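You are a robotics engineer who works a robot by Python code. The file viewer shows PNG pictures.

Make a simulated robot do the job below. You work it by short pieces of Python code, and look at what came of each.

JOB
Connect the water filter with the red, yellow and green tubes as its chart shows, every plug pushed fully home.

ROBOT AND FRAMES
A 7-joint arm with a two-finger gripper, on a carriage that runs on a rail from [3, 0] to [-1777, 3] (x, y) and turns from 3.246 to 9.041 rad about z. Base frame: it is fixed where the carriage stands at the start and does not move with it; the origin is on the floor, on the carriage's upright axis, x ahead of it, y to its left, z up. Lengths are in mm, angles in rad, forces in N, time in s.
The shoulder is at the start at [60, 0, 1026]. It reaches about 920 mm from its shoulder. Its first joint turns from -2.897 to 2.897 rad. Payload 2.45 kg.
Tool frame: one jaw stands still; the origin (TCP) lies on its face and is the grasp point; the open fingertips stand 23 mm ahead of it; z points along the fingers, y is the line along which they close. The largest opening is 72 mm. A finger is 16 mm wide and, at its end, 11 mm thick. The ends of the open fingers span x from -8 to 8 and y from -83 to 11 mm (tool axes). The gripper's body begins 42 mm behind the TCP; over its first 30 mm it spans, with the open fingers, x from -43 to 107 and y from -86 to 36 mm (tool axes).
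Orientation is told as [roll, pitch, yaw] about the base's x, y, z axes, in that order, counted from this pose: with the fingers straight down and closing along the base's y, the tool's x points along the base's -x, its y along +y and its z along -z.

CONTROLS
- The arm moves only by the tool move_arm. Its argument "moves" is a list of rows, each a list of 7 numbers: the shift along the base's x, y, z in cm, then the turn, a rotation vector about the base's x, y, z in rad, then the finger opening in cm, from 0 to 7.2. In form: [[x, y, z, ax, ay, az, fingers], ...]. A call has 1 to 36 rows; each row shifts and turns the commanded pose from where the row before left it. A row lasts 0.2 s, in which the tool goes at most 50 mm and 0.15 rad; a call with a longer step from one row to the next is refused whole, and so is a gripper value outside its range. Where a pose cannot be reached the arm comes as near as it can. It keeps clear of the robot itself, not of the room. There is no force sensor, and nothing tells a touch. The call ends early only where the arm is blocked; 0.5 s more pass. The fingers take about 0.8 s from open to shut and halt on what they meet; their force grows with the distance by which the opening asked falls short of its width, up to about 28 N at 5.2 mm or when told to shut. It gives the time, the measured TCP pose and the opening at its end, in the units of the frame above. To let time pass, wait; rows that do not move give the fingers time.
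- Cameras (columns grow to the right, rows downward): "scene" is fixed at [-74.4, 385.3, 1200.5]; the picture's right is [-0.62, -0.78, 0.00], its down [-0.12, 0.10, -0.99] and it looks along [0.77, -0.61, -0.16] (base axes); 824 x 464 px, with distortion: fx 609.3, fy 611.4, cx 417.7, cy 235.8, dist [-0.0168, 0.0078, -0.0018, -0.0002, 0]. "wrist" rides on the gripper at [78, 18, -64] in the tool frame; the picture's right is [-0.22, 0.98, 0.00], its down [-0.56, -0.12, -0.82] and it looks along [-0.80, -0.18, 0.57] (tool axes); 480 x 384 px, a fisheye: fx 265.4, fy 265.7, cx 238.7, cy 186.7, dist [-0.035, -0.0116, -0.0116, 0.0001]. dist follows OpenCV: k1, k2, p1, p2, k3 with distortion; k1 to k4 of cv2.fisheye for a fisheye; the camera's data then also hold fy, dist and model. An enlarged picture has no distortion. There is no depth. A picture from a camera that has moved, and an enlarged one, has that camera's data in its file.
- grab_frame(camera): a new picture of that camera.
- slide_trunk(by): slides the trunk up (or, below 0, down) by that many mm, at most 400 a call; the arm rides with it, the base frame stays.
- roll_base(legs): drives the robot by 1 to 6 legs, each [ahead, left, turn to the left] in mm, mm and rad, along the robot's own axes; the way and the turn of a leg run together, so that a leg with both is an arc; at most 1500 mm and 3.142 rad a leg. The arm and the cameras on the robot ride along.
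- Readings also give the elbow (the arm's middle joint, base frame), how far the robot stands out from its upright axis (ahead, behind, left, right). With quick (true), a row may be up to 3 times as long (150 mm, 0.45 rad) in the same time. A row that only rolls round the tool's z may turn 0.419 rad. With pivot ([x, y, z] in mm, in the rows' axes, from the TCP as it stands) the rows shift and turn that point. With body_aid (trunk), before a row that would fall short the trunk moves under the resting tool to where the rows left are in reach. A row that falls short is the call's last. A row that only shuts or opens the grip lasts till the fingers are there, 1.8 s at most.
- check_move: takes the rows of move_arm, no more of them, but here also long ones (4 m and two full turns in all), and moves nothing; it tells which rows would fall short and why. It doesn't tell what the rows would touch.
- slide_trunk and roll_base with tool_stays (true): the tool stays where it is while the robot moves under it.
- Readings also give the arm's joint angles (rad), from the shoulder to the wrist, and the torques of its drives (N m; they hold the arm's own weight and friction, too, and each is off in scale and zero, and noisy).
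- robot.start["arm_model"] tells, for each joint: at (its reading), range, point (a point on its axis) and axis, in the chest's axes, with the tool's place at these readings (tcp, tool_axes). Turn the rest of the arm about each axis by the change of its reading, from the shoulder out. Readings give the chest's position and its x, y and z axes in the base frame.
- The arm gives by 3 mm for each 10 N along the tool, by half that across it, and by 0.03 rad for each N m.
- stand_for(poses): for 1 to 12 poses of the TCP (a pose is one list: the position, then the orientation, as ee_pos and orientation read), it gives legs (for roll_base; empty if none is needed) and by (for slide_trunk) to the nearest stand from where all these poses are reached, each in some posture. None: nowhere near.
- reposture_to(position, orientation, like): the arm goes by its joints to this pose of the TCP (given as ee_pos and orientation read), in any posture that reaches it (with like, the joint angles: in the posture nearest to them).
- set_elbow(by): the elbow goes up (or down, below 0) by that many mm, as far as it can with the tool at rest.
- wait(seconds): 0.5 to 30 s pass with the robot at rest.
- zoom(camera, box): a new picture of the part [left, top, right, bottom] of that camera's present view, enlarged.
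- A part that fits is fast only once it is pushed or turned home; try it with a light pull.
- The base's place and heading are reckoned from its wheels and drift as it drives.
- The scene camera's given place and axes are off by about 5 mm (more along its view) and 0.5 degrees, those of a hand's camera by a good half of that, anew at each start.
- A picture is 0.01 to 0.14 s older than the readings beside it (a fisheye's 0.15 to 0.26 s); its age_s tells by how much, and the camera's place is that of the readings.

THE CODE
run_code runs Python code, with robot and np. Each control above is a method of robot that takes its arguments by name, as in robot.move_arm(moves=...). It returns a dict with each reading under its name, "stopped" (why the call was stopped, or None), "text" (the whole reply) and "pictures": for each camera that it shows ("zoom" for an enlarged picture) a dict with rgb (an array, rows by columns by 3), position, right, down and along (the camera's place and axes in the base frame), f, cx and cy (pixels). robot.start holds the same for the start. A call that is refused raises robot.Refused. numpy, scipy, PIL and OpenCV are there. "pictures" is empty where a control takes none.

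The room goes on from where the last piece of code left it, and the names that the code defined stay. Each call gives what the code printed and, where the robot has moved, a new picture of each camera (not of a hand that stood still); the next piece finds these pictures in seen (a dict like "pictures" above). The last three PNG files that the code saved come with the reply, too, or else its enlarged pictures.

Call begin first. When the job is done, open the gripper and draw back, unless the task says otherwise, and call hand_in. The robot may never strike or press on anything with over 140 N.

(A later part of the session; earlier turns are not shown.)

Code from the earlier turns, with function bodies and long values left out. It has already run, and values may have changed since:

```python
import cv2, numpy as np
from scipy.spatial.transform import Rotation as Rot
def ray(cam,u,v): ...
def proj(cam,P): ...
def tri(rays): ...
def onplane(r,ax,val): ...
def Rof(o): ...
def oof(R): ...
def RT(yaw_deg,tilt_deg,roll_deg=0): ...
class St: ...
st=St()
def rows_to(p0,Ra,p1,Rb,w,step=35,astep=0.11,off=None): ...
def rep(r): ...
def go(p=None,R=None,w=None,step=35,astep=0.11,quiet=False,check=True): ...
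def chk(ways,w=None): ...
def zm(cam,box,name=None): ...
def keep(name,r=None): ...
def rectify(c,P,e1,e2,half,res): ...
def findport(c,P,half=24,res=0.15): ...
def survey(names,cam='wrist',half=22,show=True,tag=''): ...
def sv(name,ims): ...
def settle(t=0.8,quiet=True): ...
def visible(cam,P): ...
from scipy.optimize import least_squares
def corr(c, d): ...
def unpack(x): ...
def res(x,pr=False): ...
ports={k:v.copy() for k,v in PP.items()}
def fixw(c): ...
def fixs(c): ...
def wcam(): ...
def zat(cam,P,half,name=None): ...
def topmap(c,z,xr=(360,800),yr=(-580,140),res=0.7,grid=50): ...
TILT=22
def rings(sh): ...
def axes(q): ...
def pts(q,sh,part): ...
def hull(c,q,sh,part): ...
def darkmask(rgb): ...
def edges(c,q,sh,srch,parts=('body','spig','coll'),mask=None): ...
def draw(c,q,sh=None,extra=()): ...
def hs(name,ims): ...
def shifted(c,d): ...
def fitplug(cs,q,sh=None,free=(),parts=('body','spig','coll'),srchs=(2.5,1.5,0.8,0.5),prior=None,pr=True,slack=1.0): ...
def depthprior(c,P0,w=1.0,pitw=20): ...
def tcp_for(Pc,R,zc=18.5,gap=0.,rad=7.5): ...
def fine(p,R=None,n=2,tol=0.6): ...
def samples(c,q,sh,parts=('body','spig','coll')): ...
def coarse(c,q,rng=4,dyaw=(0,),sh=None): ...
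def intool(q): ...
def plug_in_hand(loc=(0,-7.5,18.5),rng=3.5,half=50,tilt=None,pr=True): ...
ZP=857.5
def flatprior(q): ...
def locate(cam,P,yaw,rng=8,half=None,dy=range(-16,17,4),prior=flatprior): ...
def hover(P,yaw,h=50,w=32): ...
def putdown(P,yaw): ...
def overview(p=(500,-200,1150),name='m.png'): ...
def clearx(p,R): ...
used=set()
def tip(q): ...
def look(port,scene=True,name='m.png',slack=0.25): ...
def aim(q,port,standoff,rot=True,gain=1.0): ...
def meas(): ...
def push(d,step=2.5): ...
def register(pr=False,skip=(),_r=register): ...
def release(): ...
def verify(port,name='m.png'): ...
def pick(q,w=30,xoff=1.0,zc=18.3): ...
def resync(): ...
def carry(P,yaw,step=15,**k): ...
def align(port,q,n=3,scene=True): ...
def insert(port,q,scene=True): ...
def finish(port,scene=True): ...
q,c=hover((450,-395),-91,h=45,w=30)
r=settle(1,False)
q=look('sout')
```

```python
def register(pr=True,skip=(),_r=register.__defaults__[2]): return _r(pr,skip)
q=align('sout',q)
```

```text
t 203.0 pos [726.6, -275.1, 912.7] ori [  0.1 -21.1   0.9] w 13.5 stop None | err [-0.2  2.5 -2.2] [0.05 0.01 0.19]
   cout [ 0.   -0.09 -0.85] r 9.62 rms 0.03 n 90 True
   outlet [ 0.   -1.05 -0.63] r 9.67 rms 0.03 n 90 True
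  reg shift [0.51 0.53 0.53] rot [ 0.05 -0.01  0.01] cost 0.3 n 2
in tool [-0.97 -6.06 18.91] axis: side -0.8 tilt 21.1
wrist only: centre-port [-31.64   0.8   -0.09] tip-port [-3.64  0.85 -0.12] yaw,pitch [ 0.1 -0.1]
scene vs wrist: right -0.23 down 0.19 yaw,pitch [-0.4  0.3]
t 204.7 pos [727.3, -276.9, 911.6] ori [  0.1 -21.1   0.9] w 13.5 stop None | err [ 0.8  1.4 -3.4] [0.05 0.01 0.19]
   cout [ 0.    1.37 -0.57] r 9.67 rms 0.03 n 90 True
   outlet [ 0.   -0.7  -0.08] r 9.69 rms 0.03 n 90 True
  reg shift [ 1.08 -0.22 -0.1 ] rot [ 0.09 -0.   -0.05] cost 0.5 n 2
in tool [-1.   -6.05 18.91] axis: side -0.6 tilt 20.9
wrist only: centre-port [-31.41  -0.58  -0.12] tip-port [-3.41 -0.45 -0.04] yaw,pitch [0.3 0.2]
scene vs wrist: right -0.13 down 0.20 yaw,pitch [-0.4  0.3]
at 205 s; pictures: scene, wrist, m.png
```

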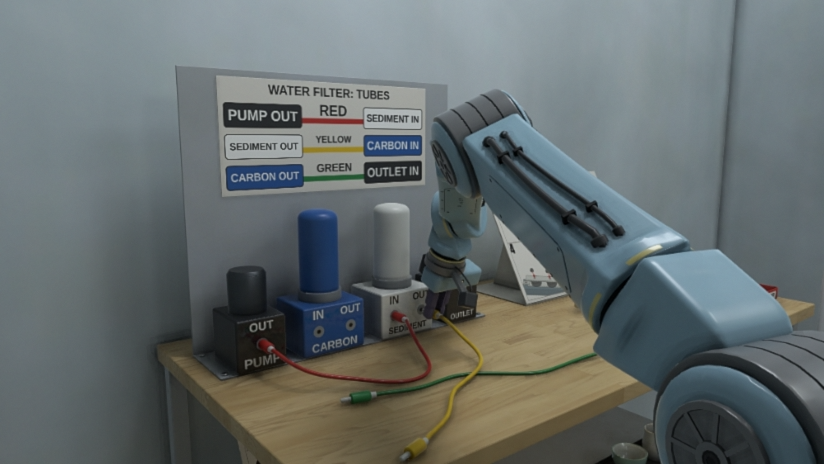

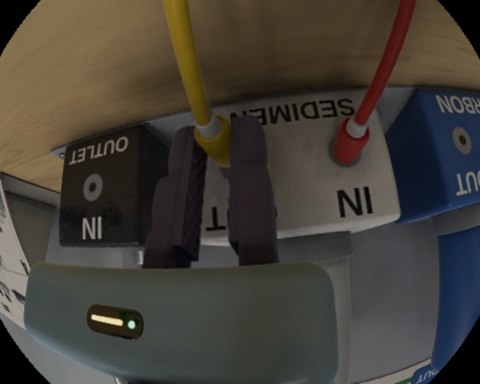

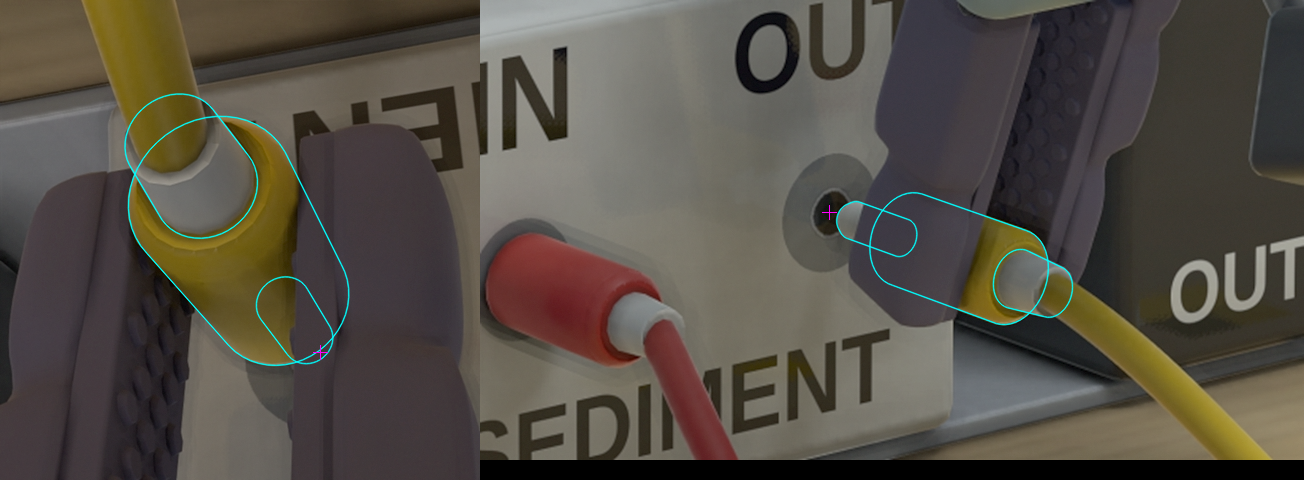

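```python
def register(pr=False,skip=(),_r=register.__defaults__[2]):
    return _r(pr,skip)
q,ok=insert('sout',q)
```

```text
t 207.0 pos [736.3, -276.9, 912.9] ori [  0.1 -21.    0.8] w 13.5 stop None | err [-0.6  1.2 -2.2] [0.05 0.12 0.07]
  torques [0.14, -29.66, -1.75, -8.8, 0.59, -0.64, 0.08]
in tool [-0.93 -6.03 18.85] axis: side -0.8 tilt 21.0
wrist only: centre-port [-22.04  -0.31   0.16] tip-port [ 5.96 -0.18  0.11] yaw,pitch [ 0.3 -0.1]
scene vs wrist: right -0.58 down 0.17 yaw,pitch [0.9 0.8]
t 209.0 pos [743.3, -276.7, 911.8] ori [  0.1 -20.8   0.8] w 13.5 stop None | err [-2.6  1.4 -3.3] [0.04 0.35 0.07]
  torques [-0.67, -30.64, -1.35, -10.48, 1.05, -1.32, 0.06]
in tool [-0.91 -6.02 18.83] axis: side -0.8 tilt 21.1
wrist only: centre-port [-15.53  -0.     0.3 ] tip-port [12.47  0.05  0.07] yaw,pitch [ 0.1 -0.5]
scene vs wrist: right -0.36 down 0.12 yaw,pitch [0.6 0.2]
t 210.5 pos [745.0, -275.4, 911.9] ori [  0.2 -20.5   0.6] w 13.5 stop None | err [-5.4  2.7 -3.2] [ 0.15  0.7  -0.12]
  torques [-3.04, -31.48, -0.42, -12.95, 1.73, -1.92, -0.01]
in tool [-0.95 -6.06 18.93] axis: side -0.8 tilt 21.0
wrist only: centre-port [-14.64   0.79   0.47] tip-port [13.36  0.75  0.15] yaw,pitch [-0.1 -0.7]
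scene vs wrist: right -0.07 down -0.07 yaw,pitch [-0.7 -0.4]
at 211 s; pictures: scene, wrist, m.png
```

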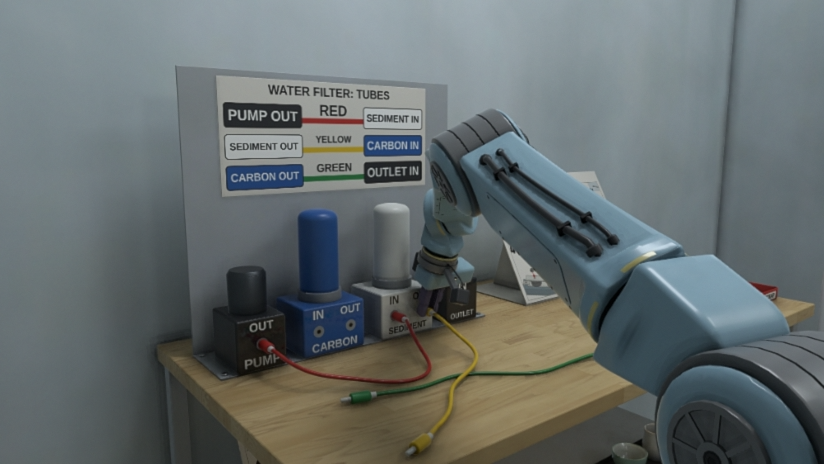

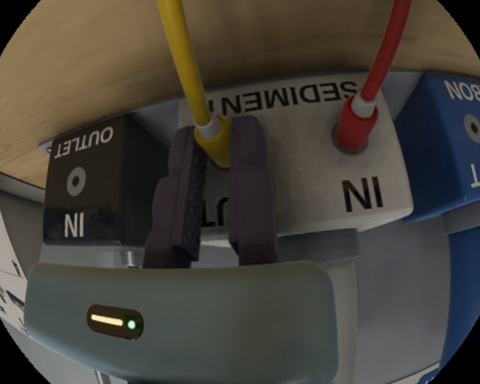

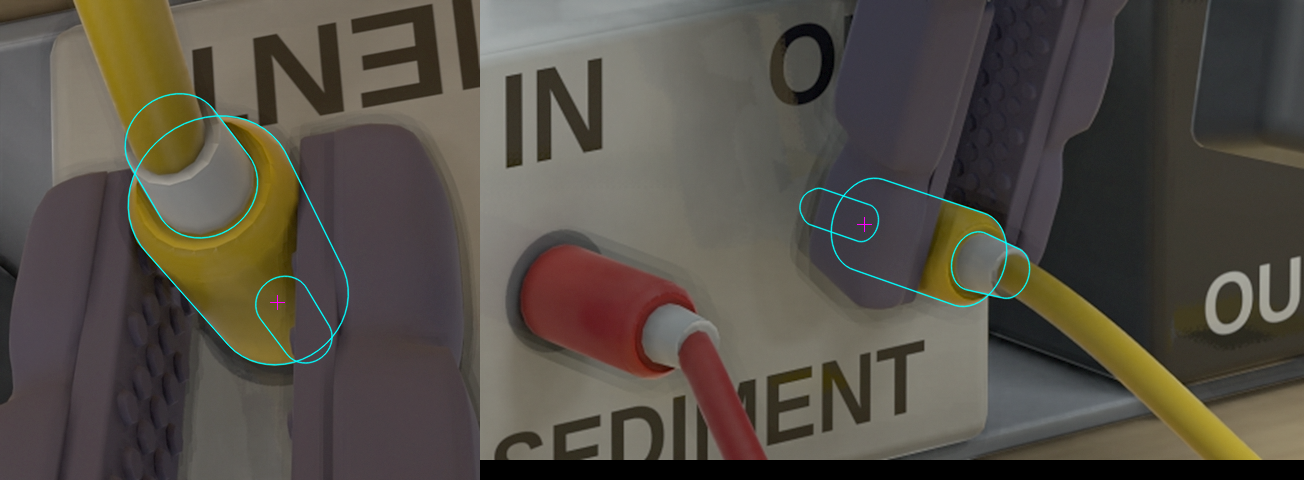

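```python
push([1,0,0]); print(finish('sout'))
```

```text
t 212.0 pos [745.1, -275.6, 912.0] ori [  0.3 -20.3   0.6] w 13.5 stop None | err [-6.3  2.5 -3.1] [ 0.31  0.87 -0.06]
  torques [-1.97, -32.57, -0.85, -14.45, 1.97, -2.88, -0.02]
t 214.0 pos [744.4, -276.6, 912.4] ori [ -0.1 -21.5   0.9] w 13.5 stop None | err [ 3.   1.5 -2.7] [-0.11 -0.34  0.07]
  torques [2.49, -27.96, -2.75, -4.7, -0.47, 0.39, 0.07]
in tool [-0.92 -6.09 18.9 ] axis: side -0.8 tilt 21.2
wrist only: centre-port [-14.65   0.31  -0.14] tip-port [13.35  0.46  0.  ] yaw,pitch [0.3 0.3]
scene vs wrist: right -0.22 down -0.19 yaw,pitch [-1.   0.4]
t 216.0 pos [745.7, -276.8, 912.5] ori [  0.2 -20.3   0.6] w 13.5 stop None | err [-5.7  1.3 -2.6] [ 0.14  0.87 -0.06]
  torques [-2.3, -31.7, -0.79, -13.57, 1.88, -2.42, 0.0]
t 217.7 pos [745.5, -276.7, 912.2] ori [ -0.1 -21.    0.6] w 13.5 stop None | err [-0.4  1.4 -2.9] [-0.06  0.18 -0.14]
  torques [-1.14, -30.44, -1.23, -9.21, 0.86, -0.73, 0.01]
t 222.7 pos [687.5, -274.0, 991.4] ori [ -0.3 -21.2   0.7] w 25.3 stop None | err [ 0.6  1.1 -3.7] [-0.27 -0.06 -0.11]
13.353393117769201
at 223 s; pictures: scene, wrist, m.png
```

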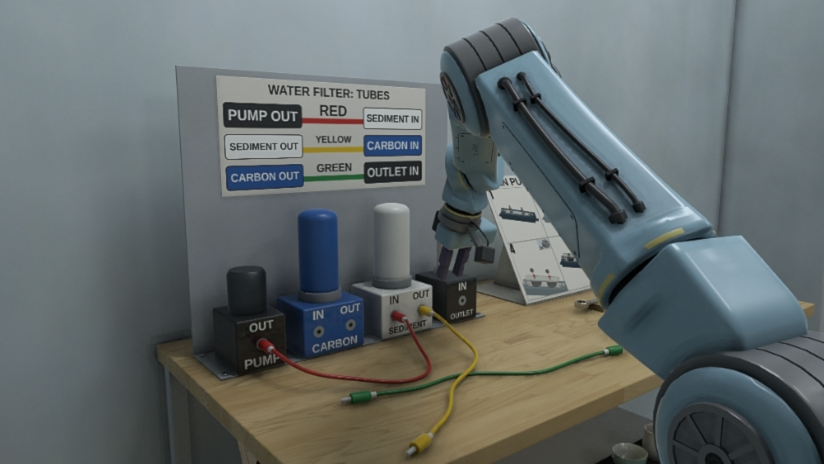

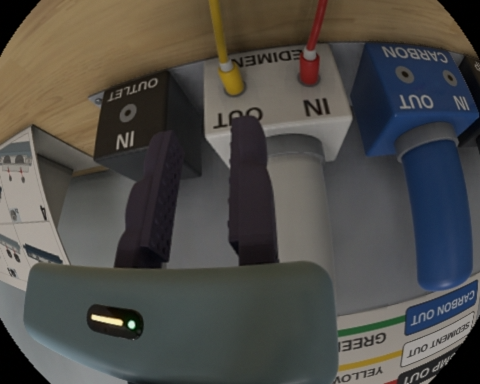

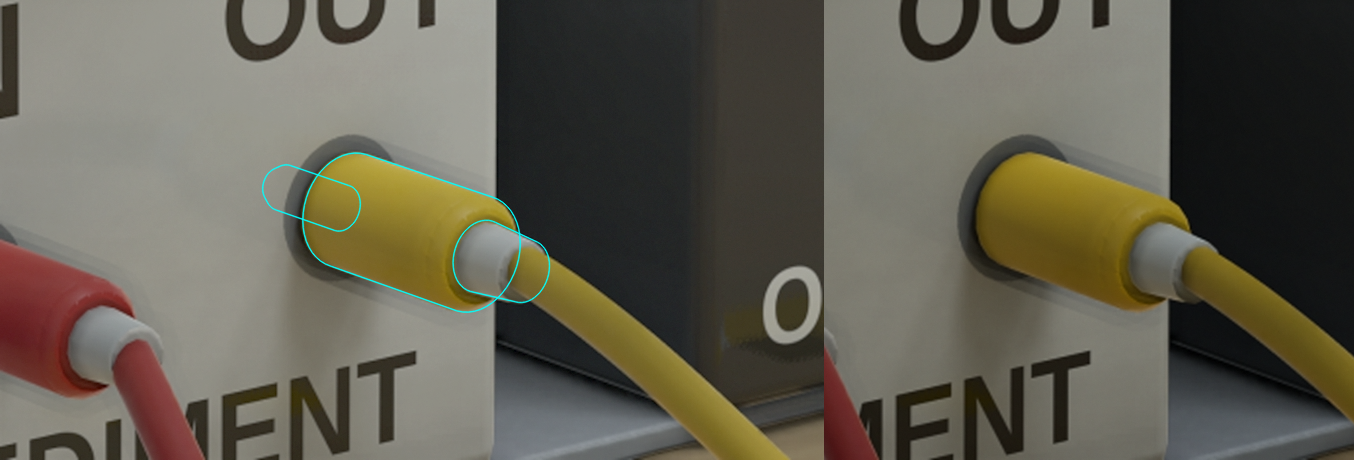

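```python
go((600,-240,1080),RT(0,0),quiet=True)
overview((540,-200,1170))
```

```text
at 226 s; pictures: scene, wrist, m.png
```

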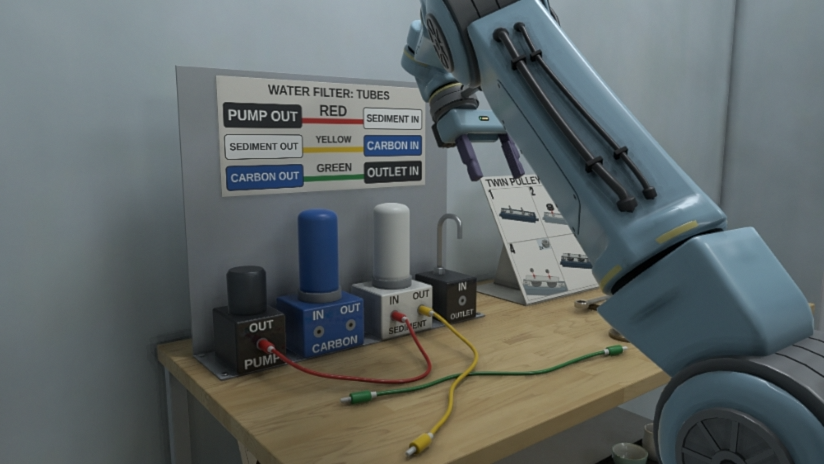

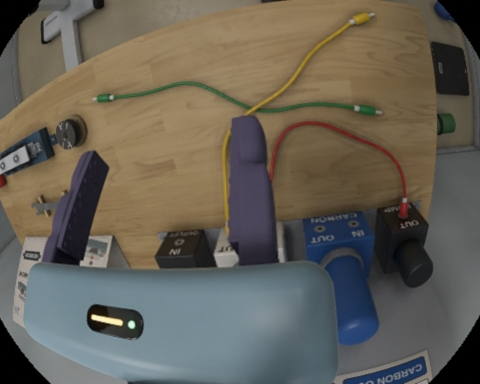

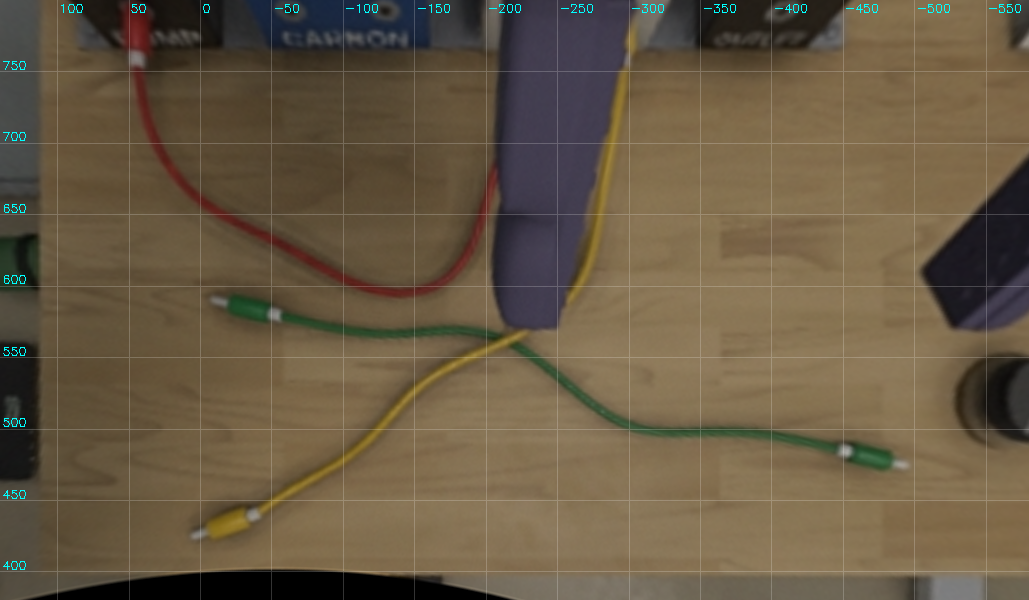

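```python
R=RT(110,TILT); chk([((480,-80,1050),RT(50,0)),(tcp_for((434,-19,ZP),R)+[0,0,45],R),(tcp_for((434,-19,ZP),R),R)])
go((480,-80,1050),RT(50,0),w=30,quiet=True)
q,c=hover((434,-19),110,h=45,w=30); hs('m.png',[draw(c,q)]); print(st.last['text'])
```

```text
every row is in reach
t 231.3 pos [425.4, -27.0, 918.7] ori [ -0.1 -21.9 110. ] w 30.4 stop None | err [ 0.8  2.8 -1. ] [-0.07 -0.14 -0.03]
plug [435.25 -20.74 857.49] yaw 109.6 pitch -0.6 n [130] med|r| 0.01 {} off []
time_s: 232.1
ee_pos: [425.6, -27.3, 918.9]
orientation: [0.0, -0.381, 1.916]
width: 30.4
joint angles: [0.206, 0.494, -0.03, 2.208, 0.293, 0.843, -2.806]
joint torques: [0.55, -17.6, 2.04, -4.75, 0.38, 0.23, 0.07]
elbow: [282.3, -46.0, 1364.9]
trunk travel left (down, up): [-509.0, 81.0]
robot x, y, heading: [-1.3, 1.7, 0.001]
stands out: [515.0, 1988.0, 218.0, 218.0]
chest position: [-0.1, 0.1, 1025.6]
chest axes: [[1.0, 0.0, 0.0], [0.0, 1.0, 0.0], [0.0, 0.0, 1.0]]
at 232 s; pictures: scene, wrist, m.png
```

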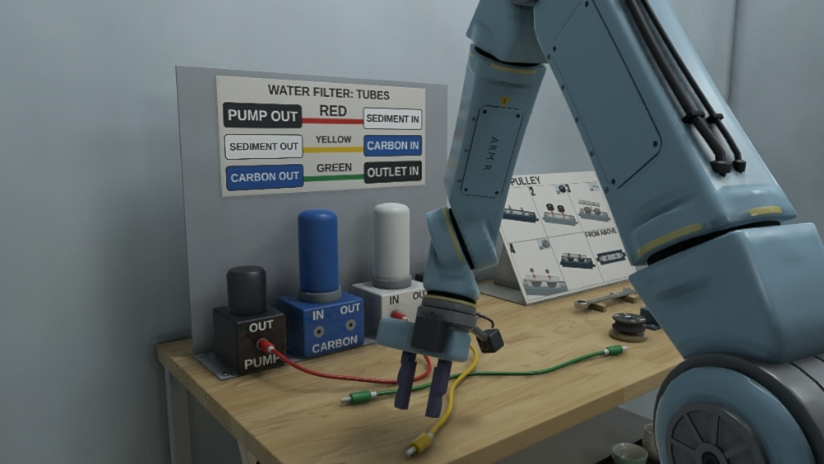

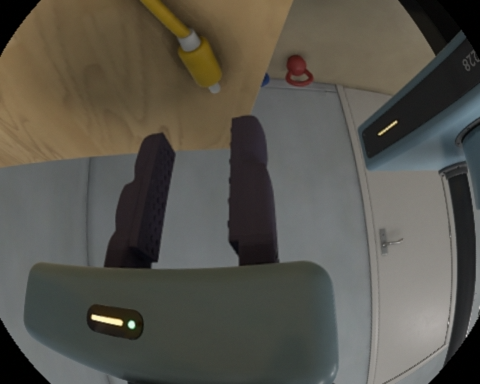

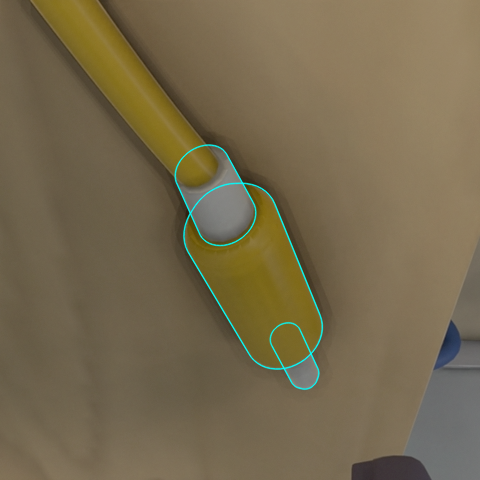

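```python
qh=pick(q)
```

```text
plug [435.12 -20.   857.25] yaw 109.5 pitch -0.3 n [92] med|r| 0.04 {} off []
in tool [  3.48 -11.76  19.94] axis: side 0.2 tilt 22.1
corr [ 3.8 -2.5 -2.8]
t 237.5 pos [429.7, -31.7, 875.6] ori [  0.1 -21.8 109.4] w 12.9 stop None | err [-0.7  3.  -1.2] [-0.2   0.04 -0.17]
plug [431.39 -21.09 855.87] yaw 108.7 pitch -0.8 n [61] med|r| 0.03 {} off []
in tool [-0.45 -5.84 19.65] axis: side -0.6 tilt 22.7
at 238 s; pictures: scene, wrist, m.png
```

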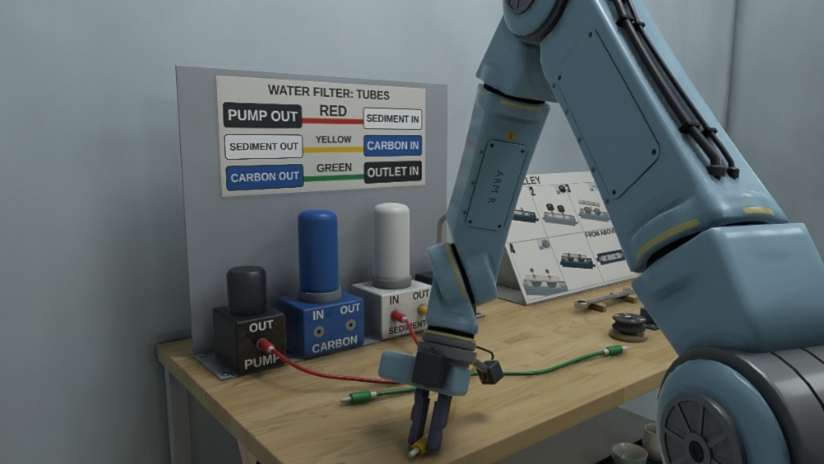

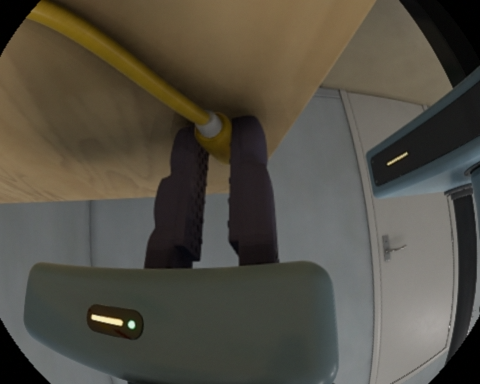

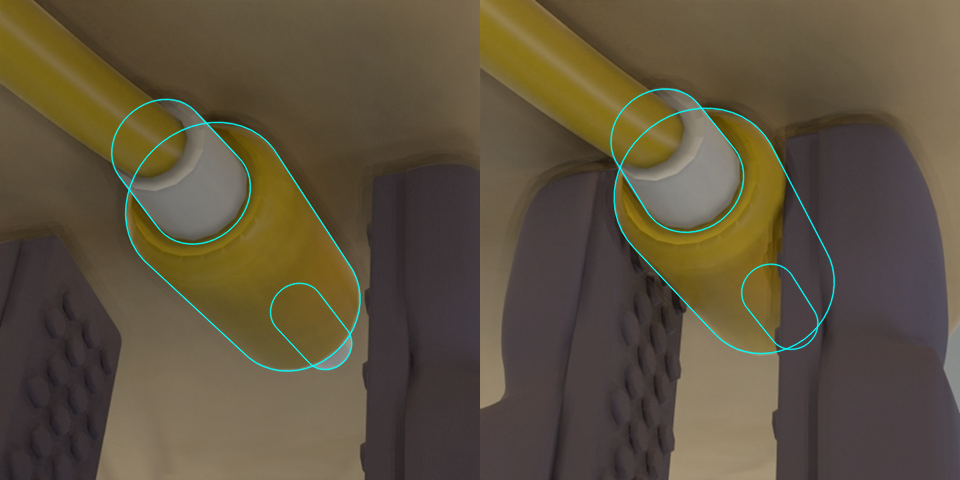

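```python
for P,y in [((440,-28,890),109),((475,-40,935),100),((560,-40,948),65),((640,-58,938),25),((690,-72,912),0),((713,-72.3,896),0)]: carry(P,y,quiet=True)
r=settle(1,False); print(r['joint torques'],r['joint angles'])
q=look('cin')
```

```text
t 246.5 pos [704.3, -64.6, 912.3] ori [  0.  -22.1  -0.2] w 12.9 stop None | err [-0.9  1.9 -1.8] [-0.   -0.12 -0.23]
[0.47, -25.19, -1.79, -6.88, 0.26, -0.39, 0.08] [-0.183, 0.866, -0.487, 1.525, 0.649, 0.637, -0.885]
in tool [-0.28 -5.67 19.41] axis: side 0.2 tilt 22.3
wrist only: centre-port [-52.94   2.09  -1.6 ] tip-port [-24.94   2.14  -1.72] yaw,pitch [ 0.1 -0.2]
scene vs wrist: right -0.73 down -0.40 yaw,pitch [0.3 0.6]
at 246 s; pictures: scene, wrist, m.png
```

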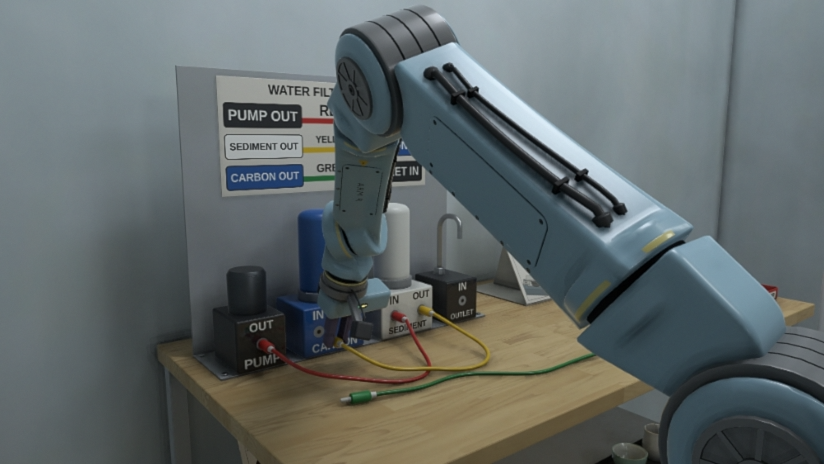

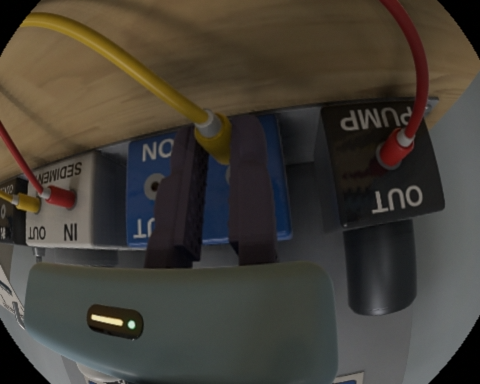

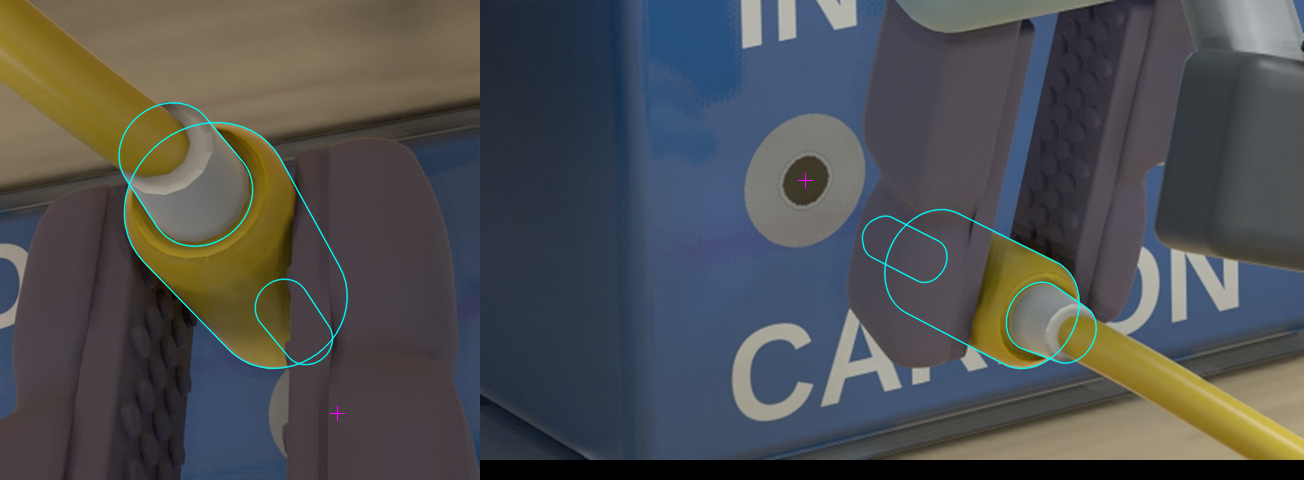

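```python
def register(pr=True):
    cam=wcam(); O=[]; got=[]
    for nm,P in ports.items():
        if nm in used:
            Pc=P-[14,0,0]; u,v=proj(cam,Pc)[0]
            if not(20<u<455 and 20<v<245 and np.hypot(u-240,v-192)<245) or (150<u<290 and v>100): continue
            dist=np.linalg.norm(Pc-cam['position']); c=zat('wrist',Pc,float(np.clip(265*30/dist,20,60))); q0=np.r_[Pc,0,0]
            try:
                q1=coarse(c,q0,3.5); d=Pc-c['position']; d/=np.linalg.norm(d)
                q1,_,_=fitplug([c],q1,parts=('body','coll'),srchs=(0.9,0.6,0.5),prior=lambda z:[0.5*((z[:3]-Pc)@d),30*z[3],30*z[4]],pr=False)
            except Exception as e: print('fail',nm,e); continue
            if np.linalg.norm(q1[:3]-Pc)<4.5: O.append((Pc,c,proj(c,q1[:3])[0],0.25)); got.append(nm+'*')
            continue
        u,v=proj(cam,P)[0]
        if not(8<u<472 and 15<v<250 and np.hypot(u-240,v-192)<262) or (175<u<280 and v>112) or (150<u<280 and v>170): continue
        dist=np.linalg.norm(P-cam['position']); c=zat('wrist',P,float(np.clip(265*24/dist,20,45)))
        d=findport(c,P,half=16)
        if d['score']>4 and d['n']>70 and d['rms']<0.12 and abs(d['r']-9.6)<0.35: O.append((P,c,d['uv'],0.1)); got.append(nm)
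    p,R=meas()
    def app(c,x):
        Rm=Rot.from_rotvec(x[3:]).as_matrix(); o=dict(c); o['position']=p+x[:3]+Rm@(c['position']-p)
        for k in('right','down','along'): o[k]=Rm@c[k]
        return o
    def rs(x):
        out=[]
        for P,c,uv,sg in O:
            o,d=ray(app(c,x),*uv); out+=list(np.cross(P-o,d)/sg)
        return np.array(out+list(x[:3]/1.3)+list(x[3:]/0.003))
    s=least_squares(rs,np.zeros(6),x_scale=[1,1,1,.003,.003,.003]); x=s.x
    if pr: print('  reg',got,'shift',x[:3].round(2),'rot',np.degrees(x[3:]).round(2),'cost %.1f'%s.cost)
    return (lambda c:app(c,x)),x
q=look('cin'); q=align('cin',q)
```

```text
reg ['pump*', 'sin*', 'sout*'] shift [-0.45  0.25  0.59] rot [ 0.08 -0.01 -0.02] cost 0.4
in tool [-0.31 -5.69 19.44] axis: side 0.3 tilt 22.3
wrist only: centre-port [-53.35   2.35  -1.04] tip-port [-25.35   2.4   -1.16] yaw,pitch [ 0.1 -0.2]
scene vs wrist: right -0.70 down -0.03 yaw,pitch [0.4 0.6]
t 248.3 pos [726.9, -67.0, 913.1] ori [  0.  -22.1  -0.2] w 12.9 stop None | err [ 0.4  1.8 -2. ] [ 0.    0.05 -0.14]
  reg ['pump*', 'cout', 'sin*'] shift [1.6  1.65 0.44] rot [ 0.05 -0.02 -0.02] cost 1.9
in tool [-0.29 -5.69 19.42] axis: side 0.2 tilt 22.3
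wrist only: centre-port [-32.09  -0.16  -0.05] tip-port [-4.09 -0.19 -0.12] yaw,pitch [-0.1 -0.1]
scene vs wrist: right -0.39 down -0.09 yaw,pitch [0.4 0.7]
at 248 s; pictures: scene, wrist, m.png
```

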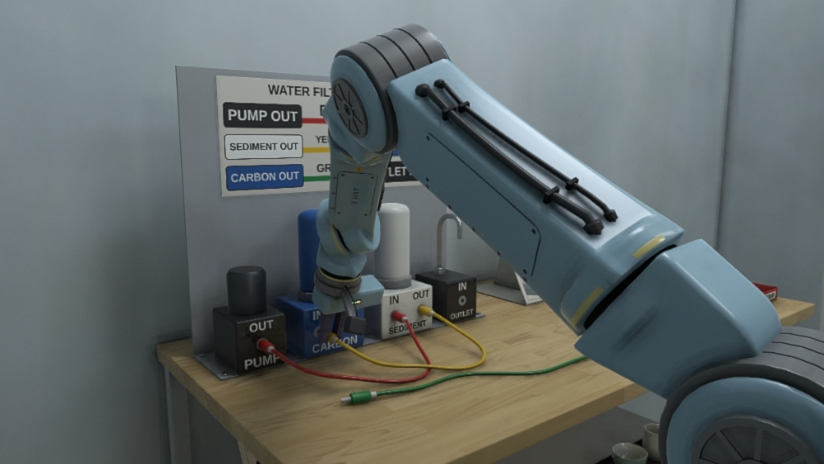

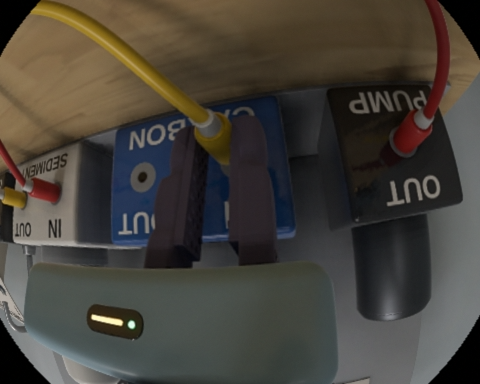

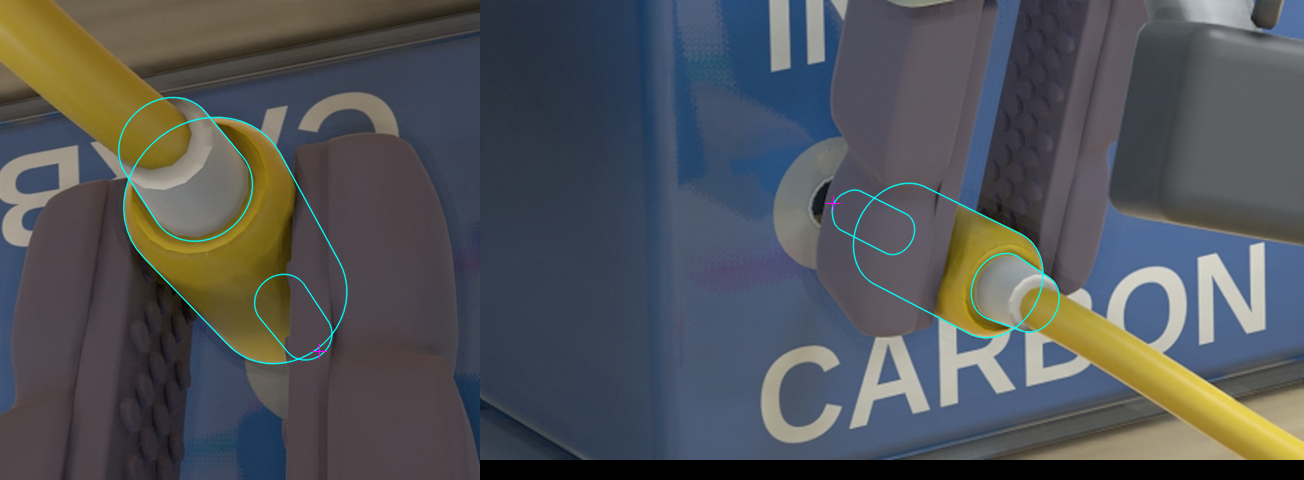

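```python
q,ok=insert('cin',q)
```

```text
t 250.6 pos [737.8, -67.3, 913.2] ori [  0.  -22.1  -0.3] w 12.9 stop None | err [ 0.2  1.4 -2. ] [ 0.    0.05 -0.25]
  torques [-0.05, -25.23, -1.45, -7.53, 0.38, -0.54, 0.06]
  reg ['pump*', 'cout', 'sin*'] shift [-0.26  0.36  0.96] rot [ 0.04 -0.02 -0.03] cost 0.5
in tool [-0.26 -5.67 19.37] axis: side 0.1 tilt 22.2
wrist only: centre-port [-21.6    0.18  -0.01] tip-port [ 6.4   0.08 -0.04] yaw,pitch [-0.2 -0.1]
scene vs wrist: right -0.34 down -0.12 yaw,pitch [0.4 0.7]
t 252.7 pos [742.9, -67.9, 914.7] ori [ -0.1 -21.8  -0.3] w 12.9 stop None | err [-3.7  0.8 -0.5] [-0.05  0.39 -0.28]
  torques [0.21, -26.8, -1.95, -9.7, 0.66, -1.35, 0.04]
  reg ['pump*', 'cout', 'sin*'] shift [-0.08  1.19  0.56] rot [ 0.   -0.01 -0.04] cost 0.7
in tool [-0.26 -5.66 19.38] axis: side 0.1 tilt 22.2
wrist only: centre-port [-14.53   0.17   0.22] tip-port [13.46  0.09  0.  ] yaw,pitch [-0.2 -0.4]
scene vs wrist: right -0.19 down -0.09 yaw,pitch [0.1 0.3]
t 254.1 pos [745.7, -67.6, 913.0] ori [ -0.1 -21.4  -0.4] w 12.9 stop None | err [-5.4  1.1 -2.2] [-0.1   0.79 -0.35]
  torques [0.25, -28.77, -2.42, -13.75, 1.22, -2.62, 0.0]
  reg ['pump*', 'cout', 'sin*'] shift [-0.53  2.3  -0.22] rot [ 0.05 -0.01 -0.02] cost 1.9
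in tool [-0.24 -5.63 19.34] axis: side 0.1 tilt 22.2
wrist only: centre-port [-13.84   0.24   0.41] tip-port [14.16  0.06 -0.08] yaw,pitch [-0.4 -1. ]
scene vs wrist: right -0.17 down -0.07 yaw,pitch [-0.1 -0.2]
at 254 s; pictures: scene, wrist, m.png
```

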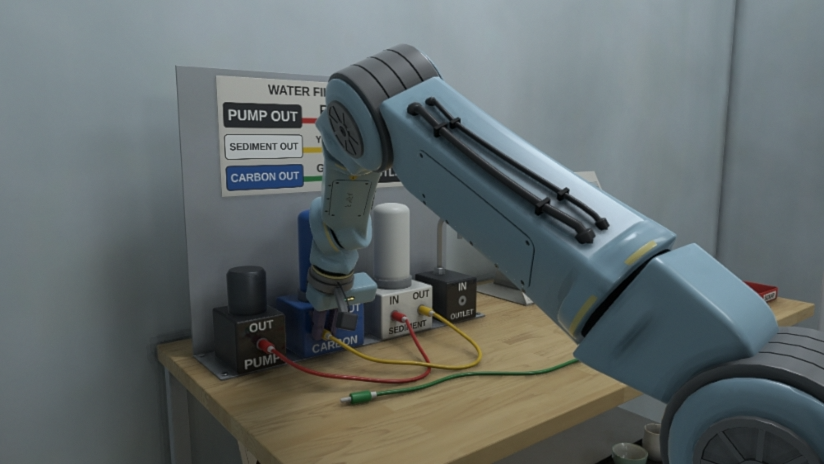

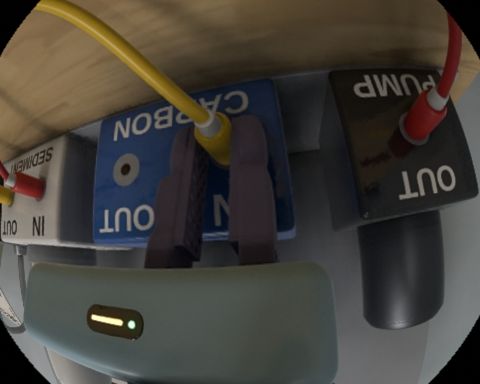

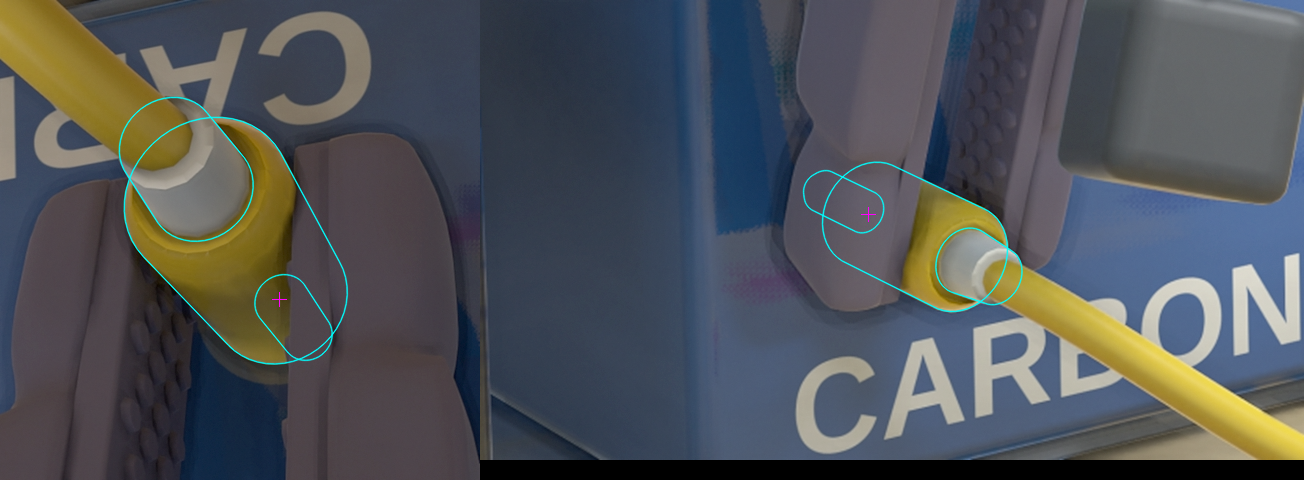

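```python
print(finish('cin'))
go((600,-140,1080),RT(0,0),quiet=True)
overview((560,-260,1170),'m2.png')
```

```text
t 256.1 pos [744.4, -67.3, 913.4] ori [ -0.1 -22.5  -0.1] w 12.9 stop None | err [ 3.3  1.4 -1.8] [-0.11 -0.36 -0.07]
  torques [0.39, -25.77, -1.63, -4.37, -0.17, 0.62, 0.09]
  reg ['pump*', 'cout', 'sin*'] shift [-0.57  0.69  1.21] rot [ 0.09 -0.01 -0.06] cost 1.0
in tool [-0.25 -5.67 19.37] axis: side 0.0 tilt 22.2
wrist only: centre-port [-13.92   0.14  -0.02] tip-port [14.08  0.11  0.06] yaw,pitch [-0.1  0.2]
scene vs wrist: right -0.13 down -0.07 yaw,pitch [0.  0.9]
t 258.1 pos [746.5, -67.2, 913.7] ori [  0.  -21.3  -0.6] w 12.9 stop None | err [-4.6  1.5 -1.5] [ 0.    0.85 -0.48]
  torques [-0.26, -28.97, -2.47, -14.08, 1.29, -2.65, -0.01]
t 259.8 pos [746.3, -67.2, 913.4] ori [ -0.1 -21.9  -0.3] w 12.9 stop None | err [ 0.7  1.5 -1.8] [-0.05  0.28 -0.28]
  torques [-0.07, -27.76, -1.72, -8.78, 0.54, -0.85, 0.03]
t 265.0 pos [687.3, -62.5, 991.3] ori [  0.  -22.2  -0.4] w 24.8 stop None | err [ 0.7  3.2 -3.9] [-0.   -0.01 -0.31]
14.078791016520881
at 269 s; pictures: scene, wrist, m.png, m2.png
```

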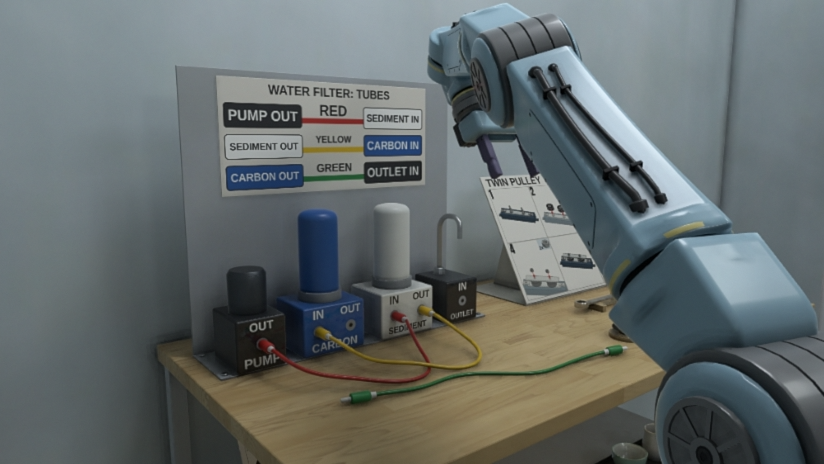

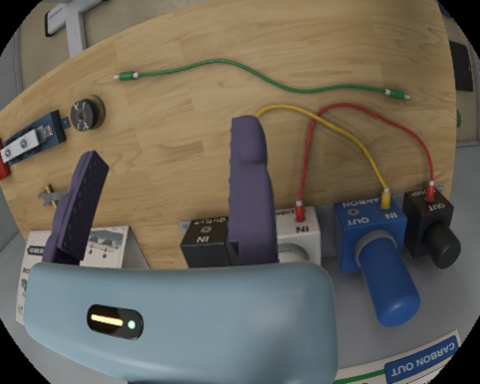

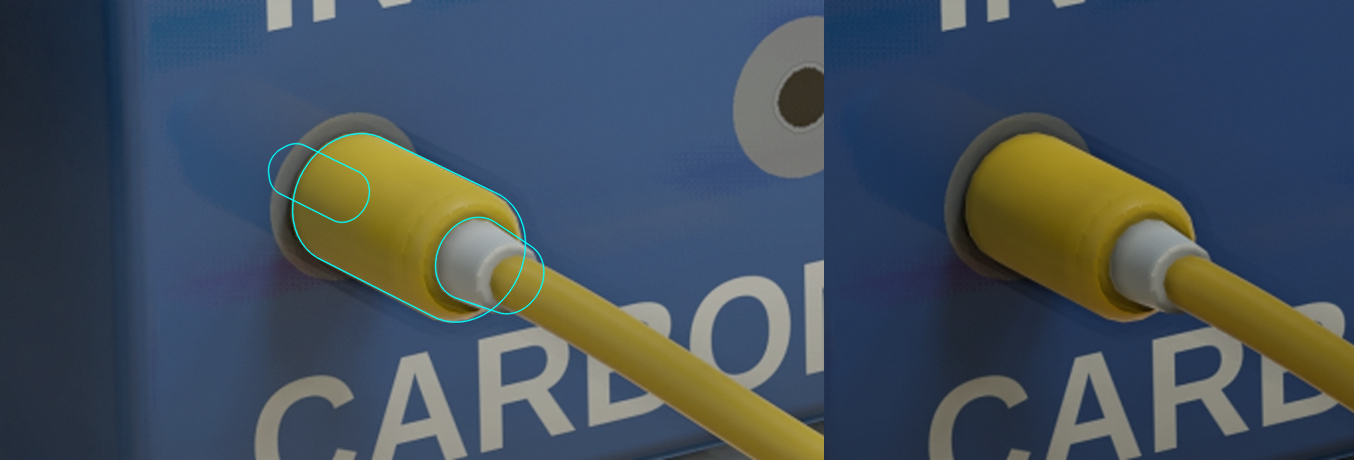

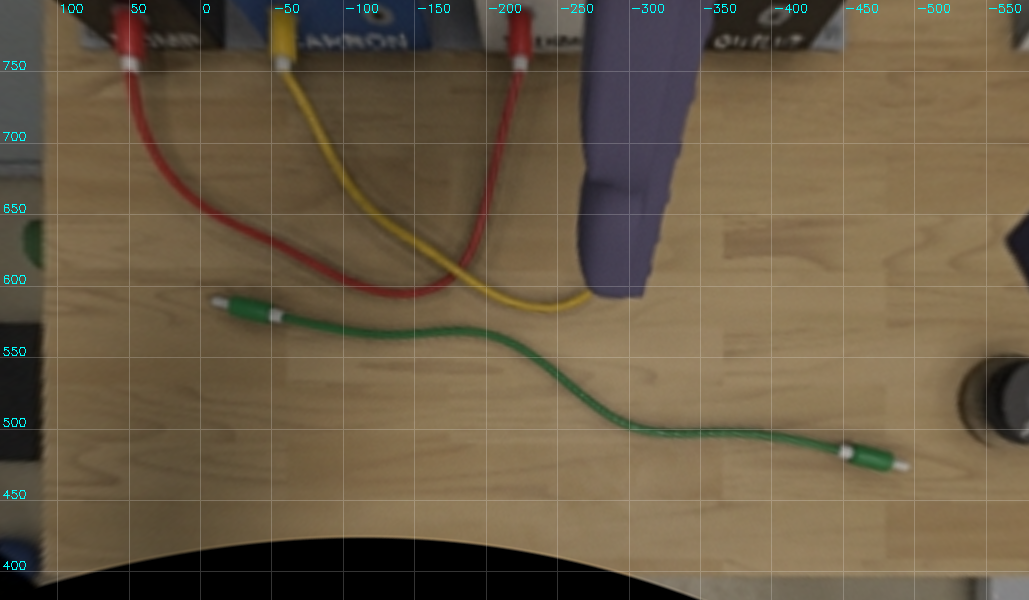

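```python
go((560,-100,1050),RT(40,0),w=27,quiet=True)
q,c=hover((584,-34),77,h=45,w=27); hs('m.png',[draw(c,q)])
```

```text
t 273.2 pos [571.0, -32.1, 916.6] ori [ -0.1 -23.   76.8] w 27.1 stop None | err [ 0.7  5.8 -3.1] [ 0.93 -0.32 -0.27]
plug [586.65 -33.89 857.48] yaw 76.4 pitch -0.6 n [130] med|r| 0.02 {} off []
at 274 s; pictures: scene, wrist, m.png
```

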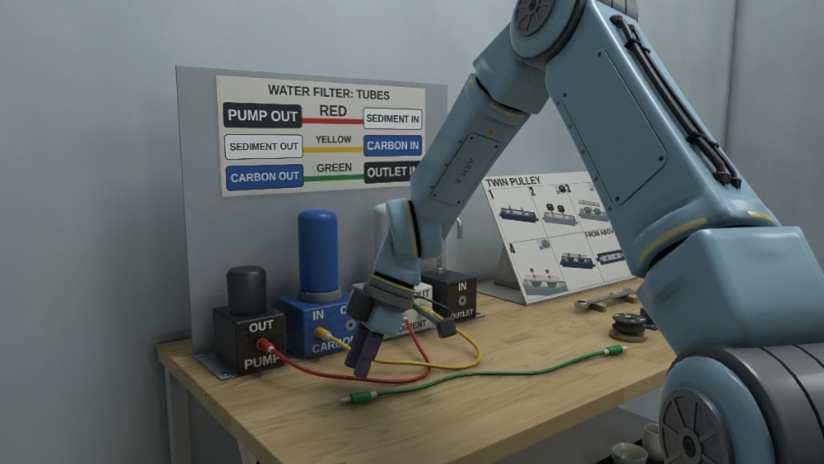

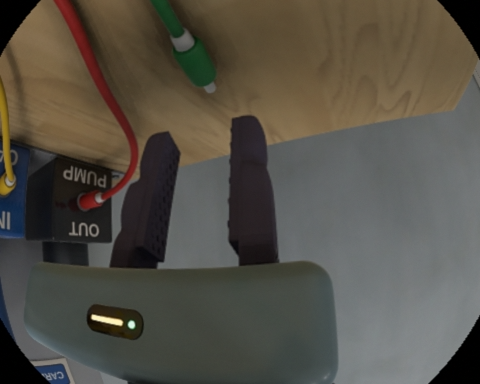

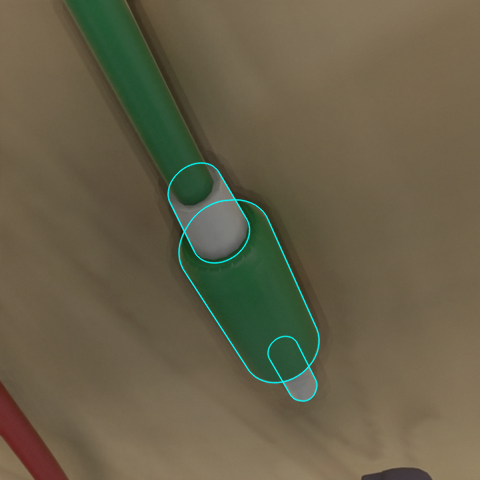

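```python
settle(0.6,False); resync()
qh=pick(q,w=27)
```

```text
t 274.6 pos [570.9, -32.3, 916.3] ori [  0.  -23.   76.7] w 27.6 stop None | err [ 0.6  5.6 -3.4] [ 0.95 -0.22 -0.28]
resync [ 1.6  6.5 -3.2]
plug [585.64 -34.13 858.77] yaw 76.6 pitch -0.3 n [84] med|r| 0.02 {} off []
in tool [  1.48 -10.89  22.17] axis: side 0.3 tilt 23.2
corr [ 1.6 -1.3 -4.1]
t 279.7 pos [574.8, -42.0, 876.2] ori [  0.1 -22.9  76.1] w 13.6 stop None | err [ 0.  -1.9  0.7] [ 0.9  -0.17 -0.26]
plug [582.25 -33.7  857.46] yaw 76.8 pitch -0.1 n [56] med|r| 0.04 {} off []
in tool [-1.47 -6.01 20.14] axis: side 0.5 tilt 22.9
at 280 s; pictures: scene, wrist, m.png
```

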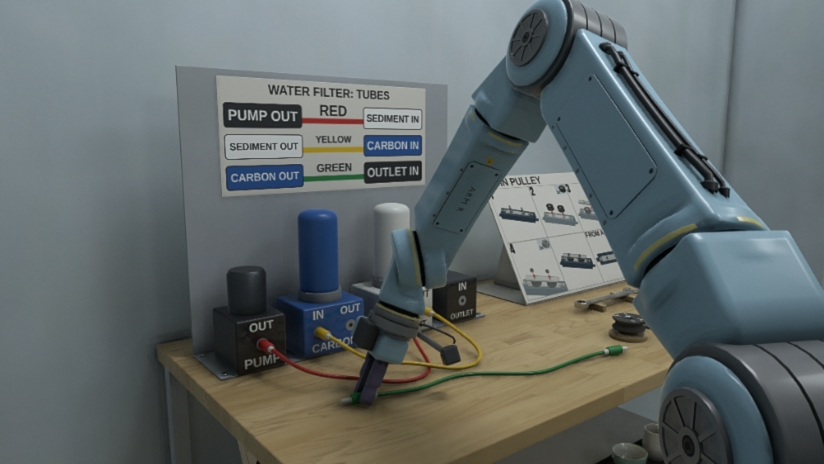

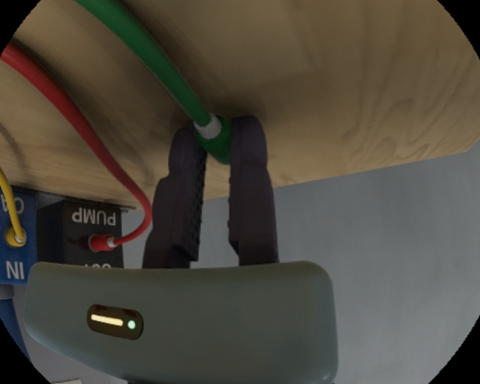

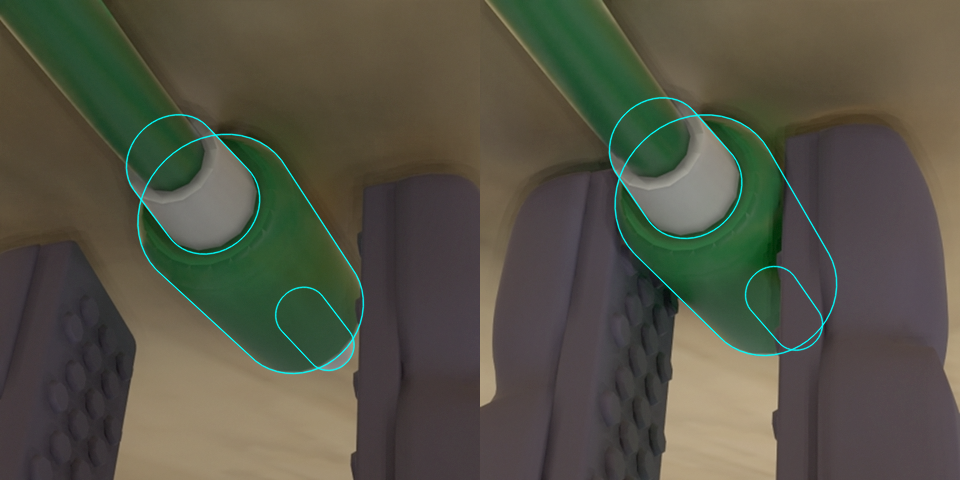

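```python
for P,y in [((582,-38,895),76),((590,-55,945),68),((640,-105,950),30),((690,-132,925),0),((713,-132.5,897),0)]: carry(P,y,quiet=True)
r=settle(1,False); print(r['joint torques'],r['joint angles'])
q=look('cout')
```

```text
t 287.7 pos [703.1, -130.0, 914.8] ori [  0.  -23.   -0.2] w 13.6 stop None | err [-1.  -3.5 -0.3] [-0.   -0.98 -0.23]
[0.54, -25.75, 0.44, -7.39, 0.24, -0.41, 0.08] [0.106, 0.829, -0.188, 1.497, 0.353, 0.55, -0.747]
  reg ['cin*', 'sin*', 'sout*', 'outlet'] shift [ 0.12  0.33 -0.24] rot [0.03 0.   0.1 ] cost 0.4
in tool [-1.47 -6.14 20.26] axis: side 0.3 tilt 22.9
wrist only: centre-port [-54.54  -3.46   1.7 ] tip-port [-26.54  -3.32   1.63] yaw,pitch [ 0.3 -0.1]
scene vs wrist: right -0.76 down 0.07 yaw,pitch [-0.2 -0.2]
at 288 s; pictures: scene, wrist, m.png
```

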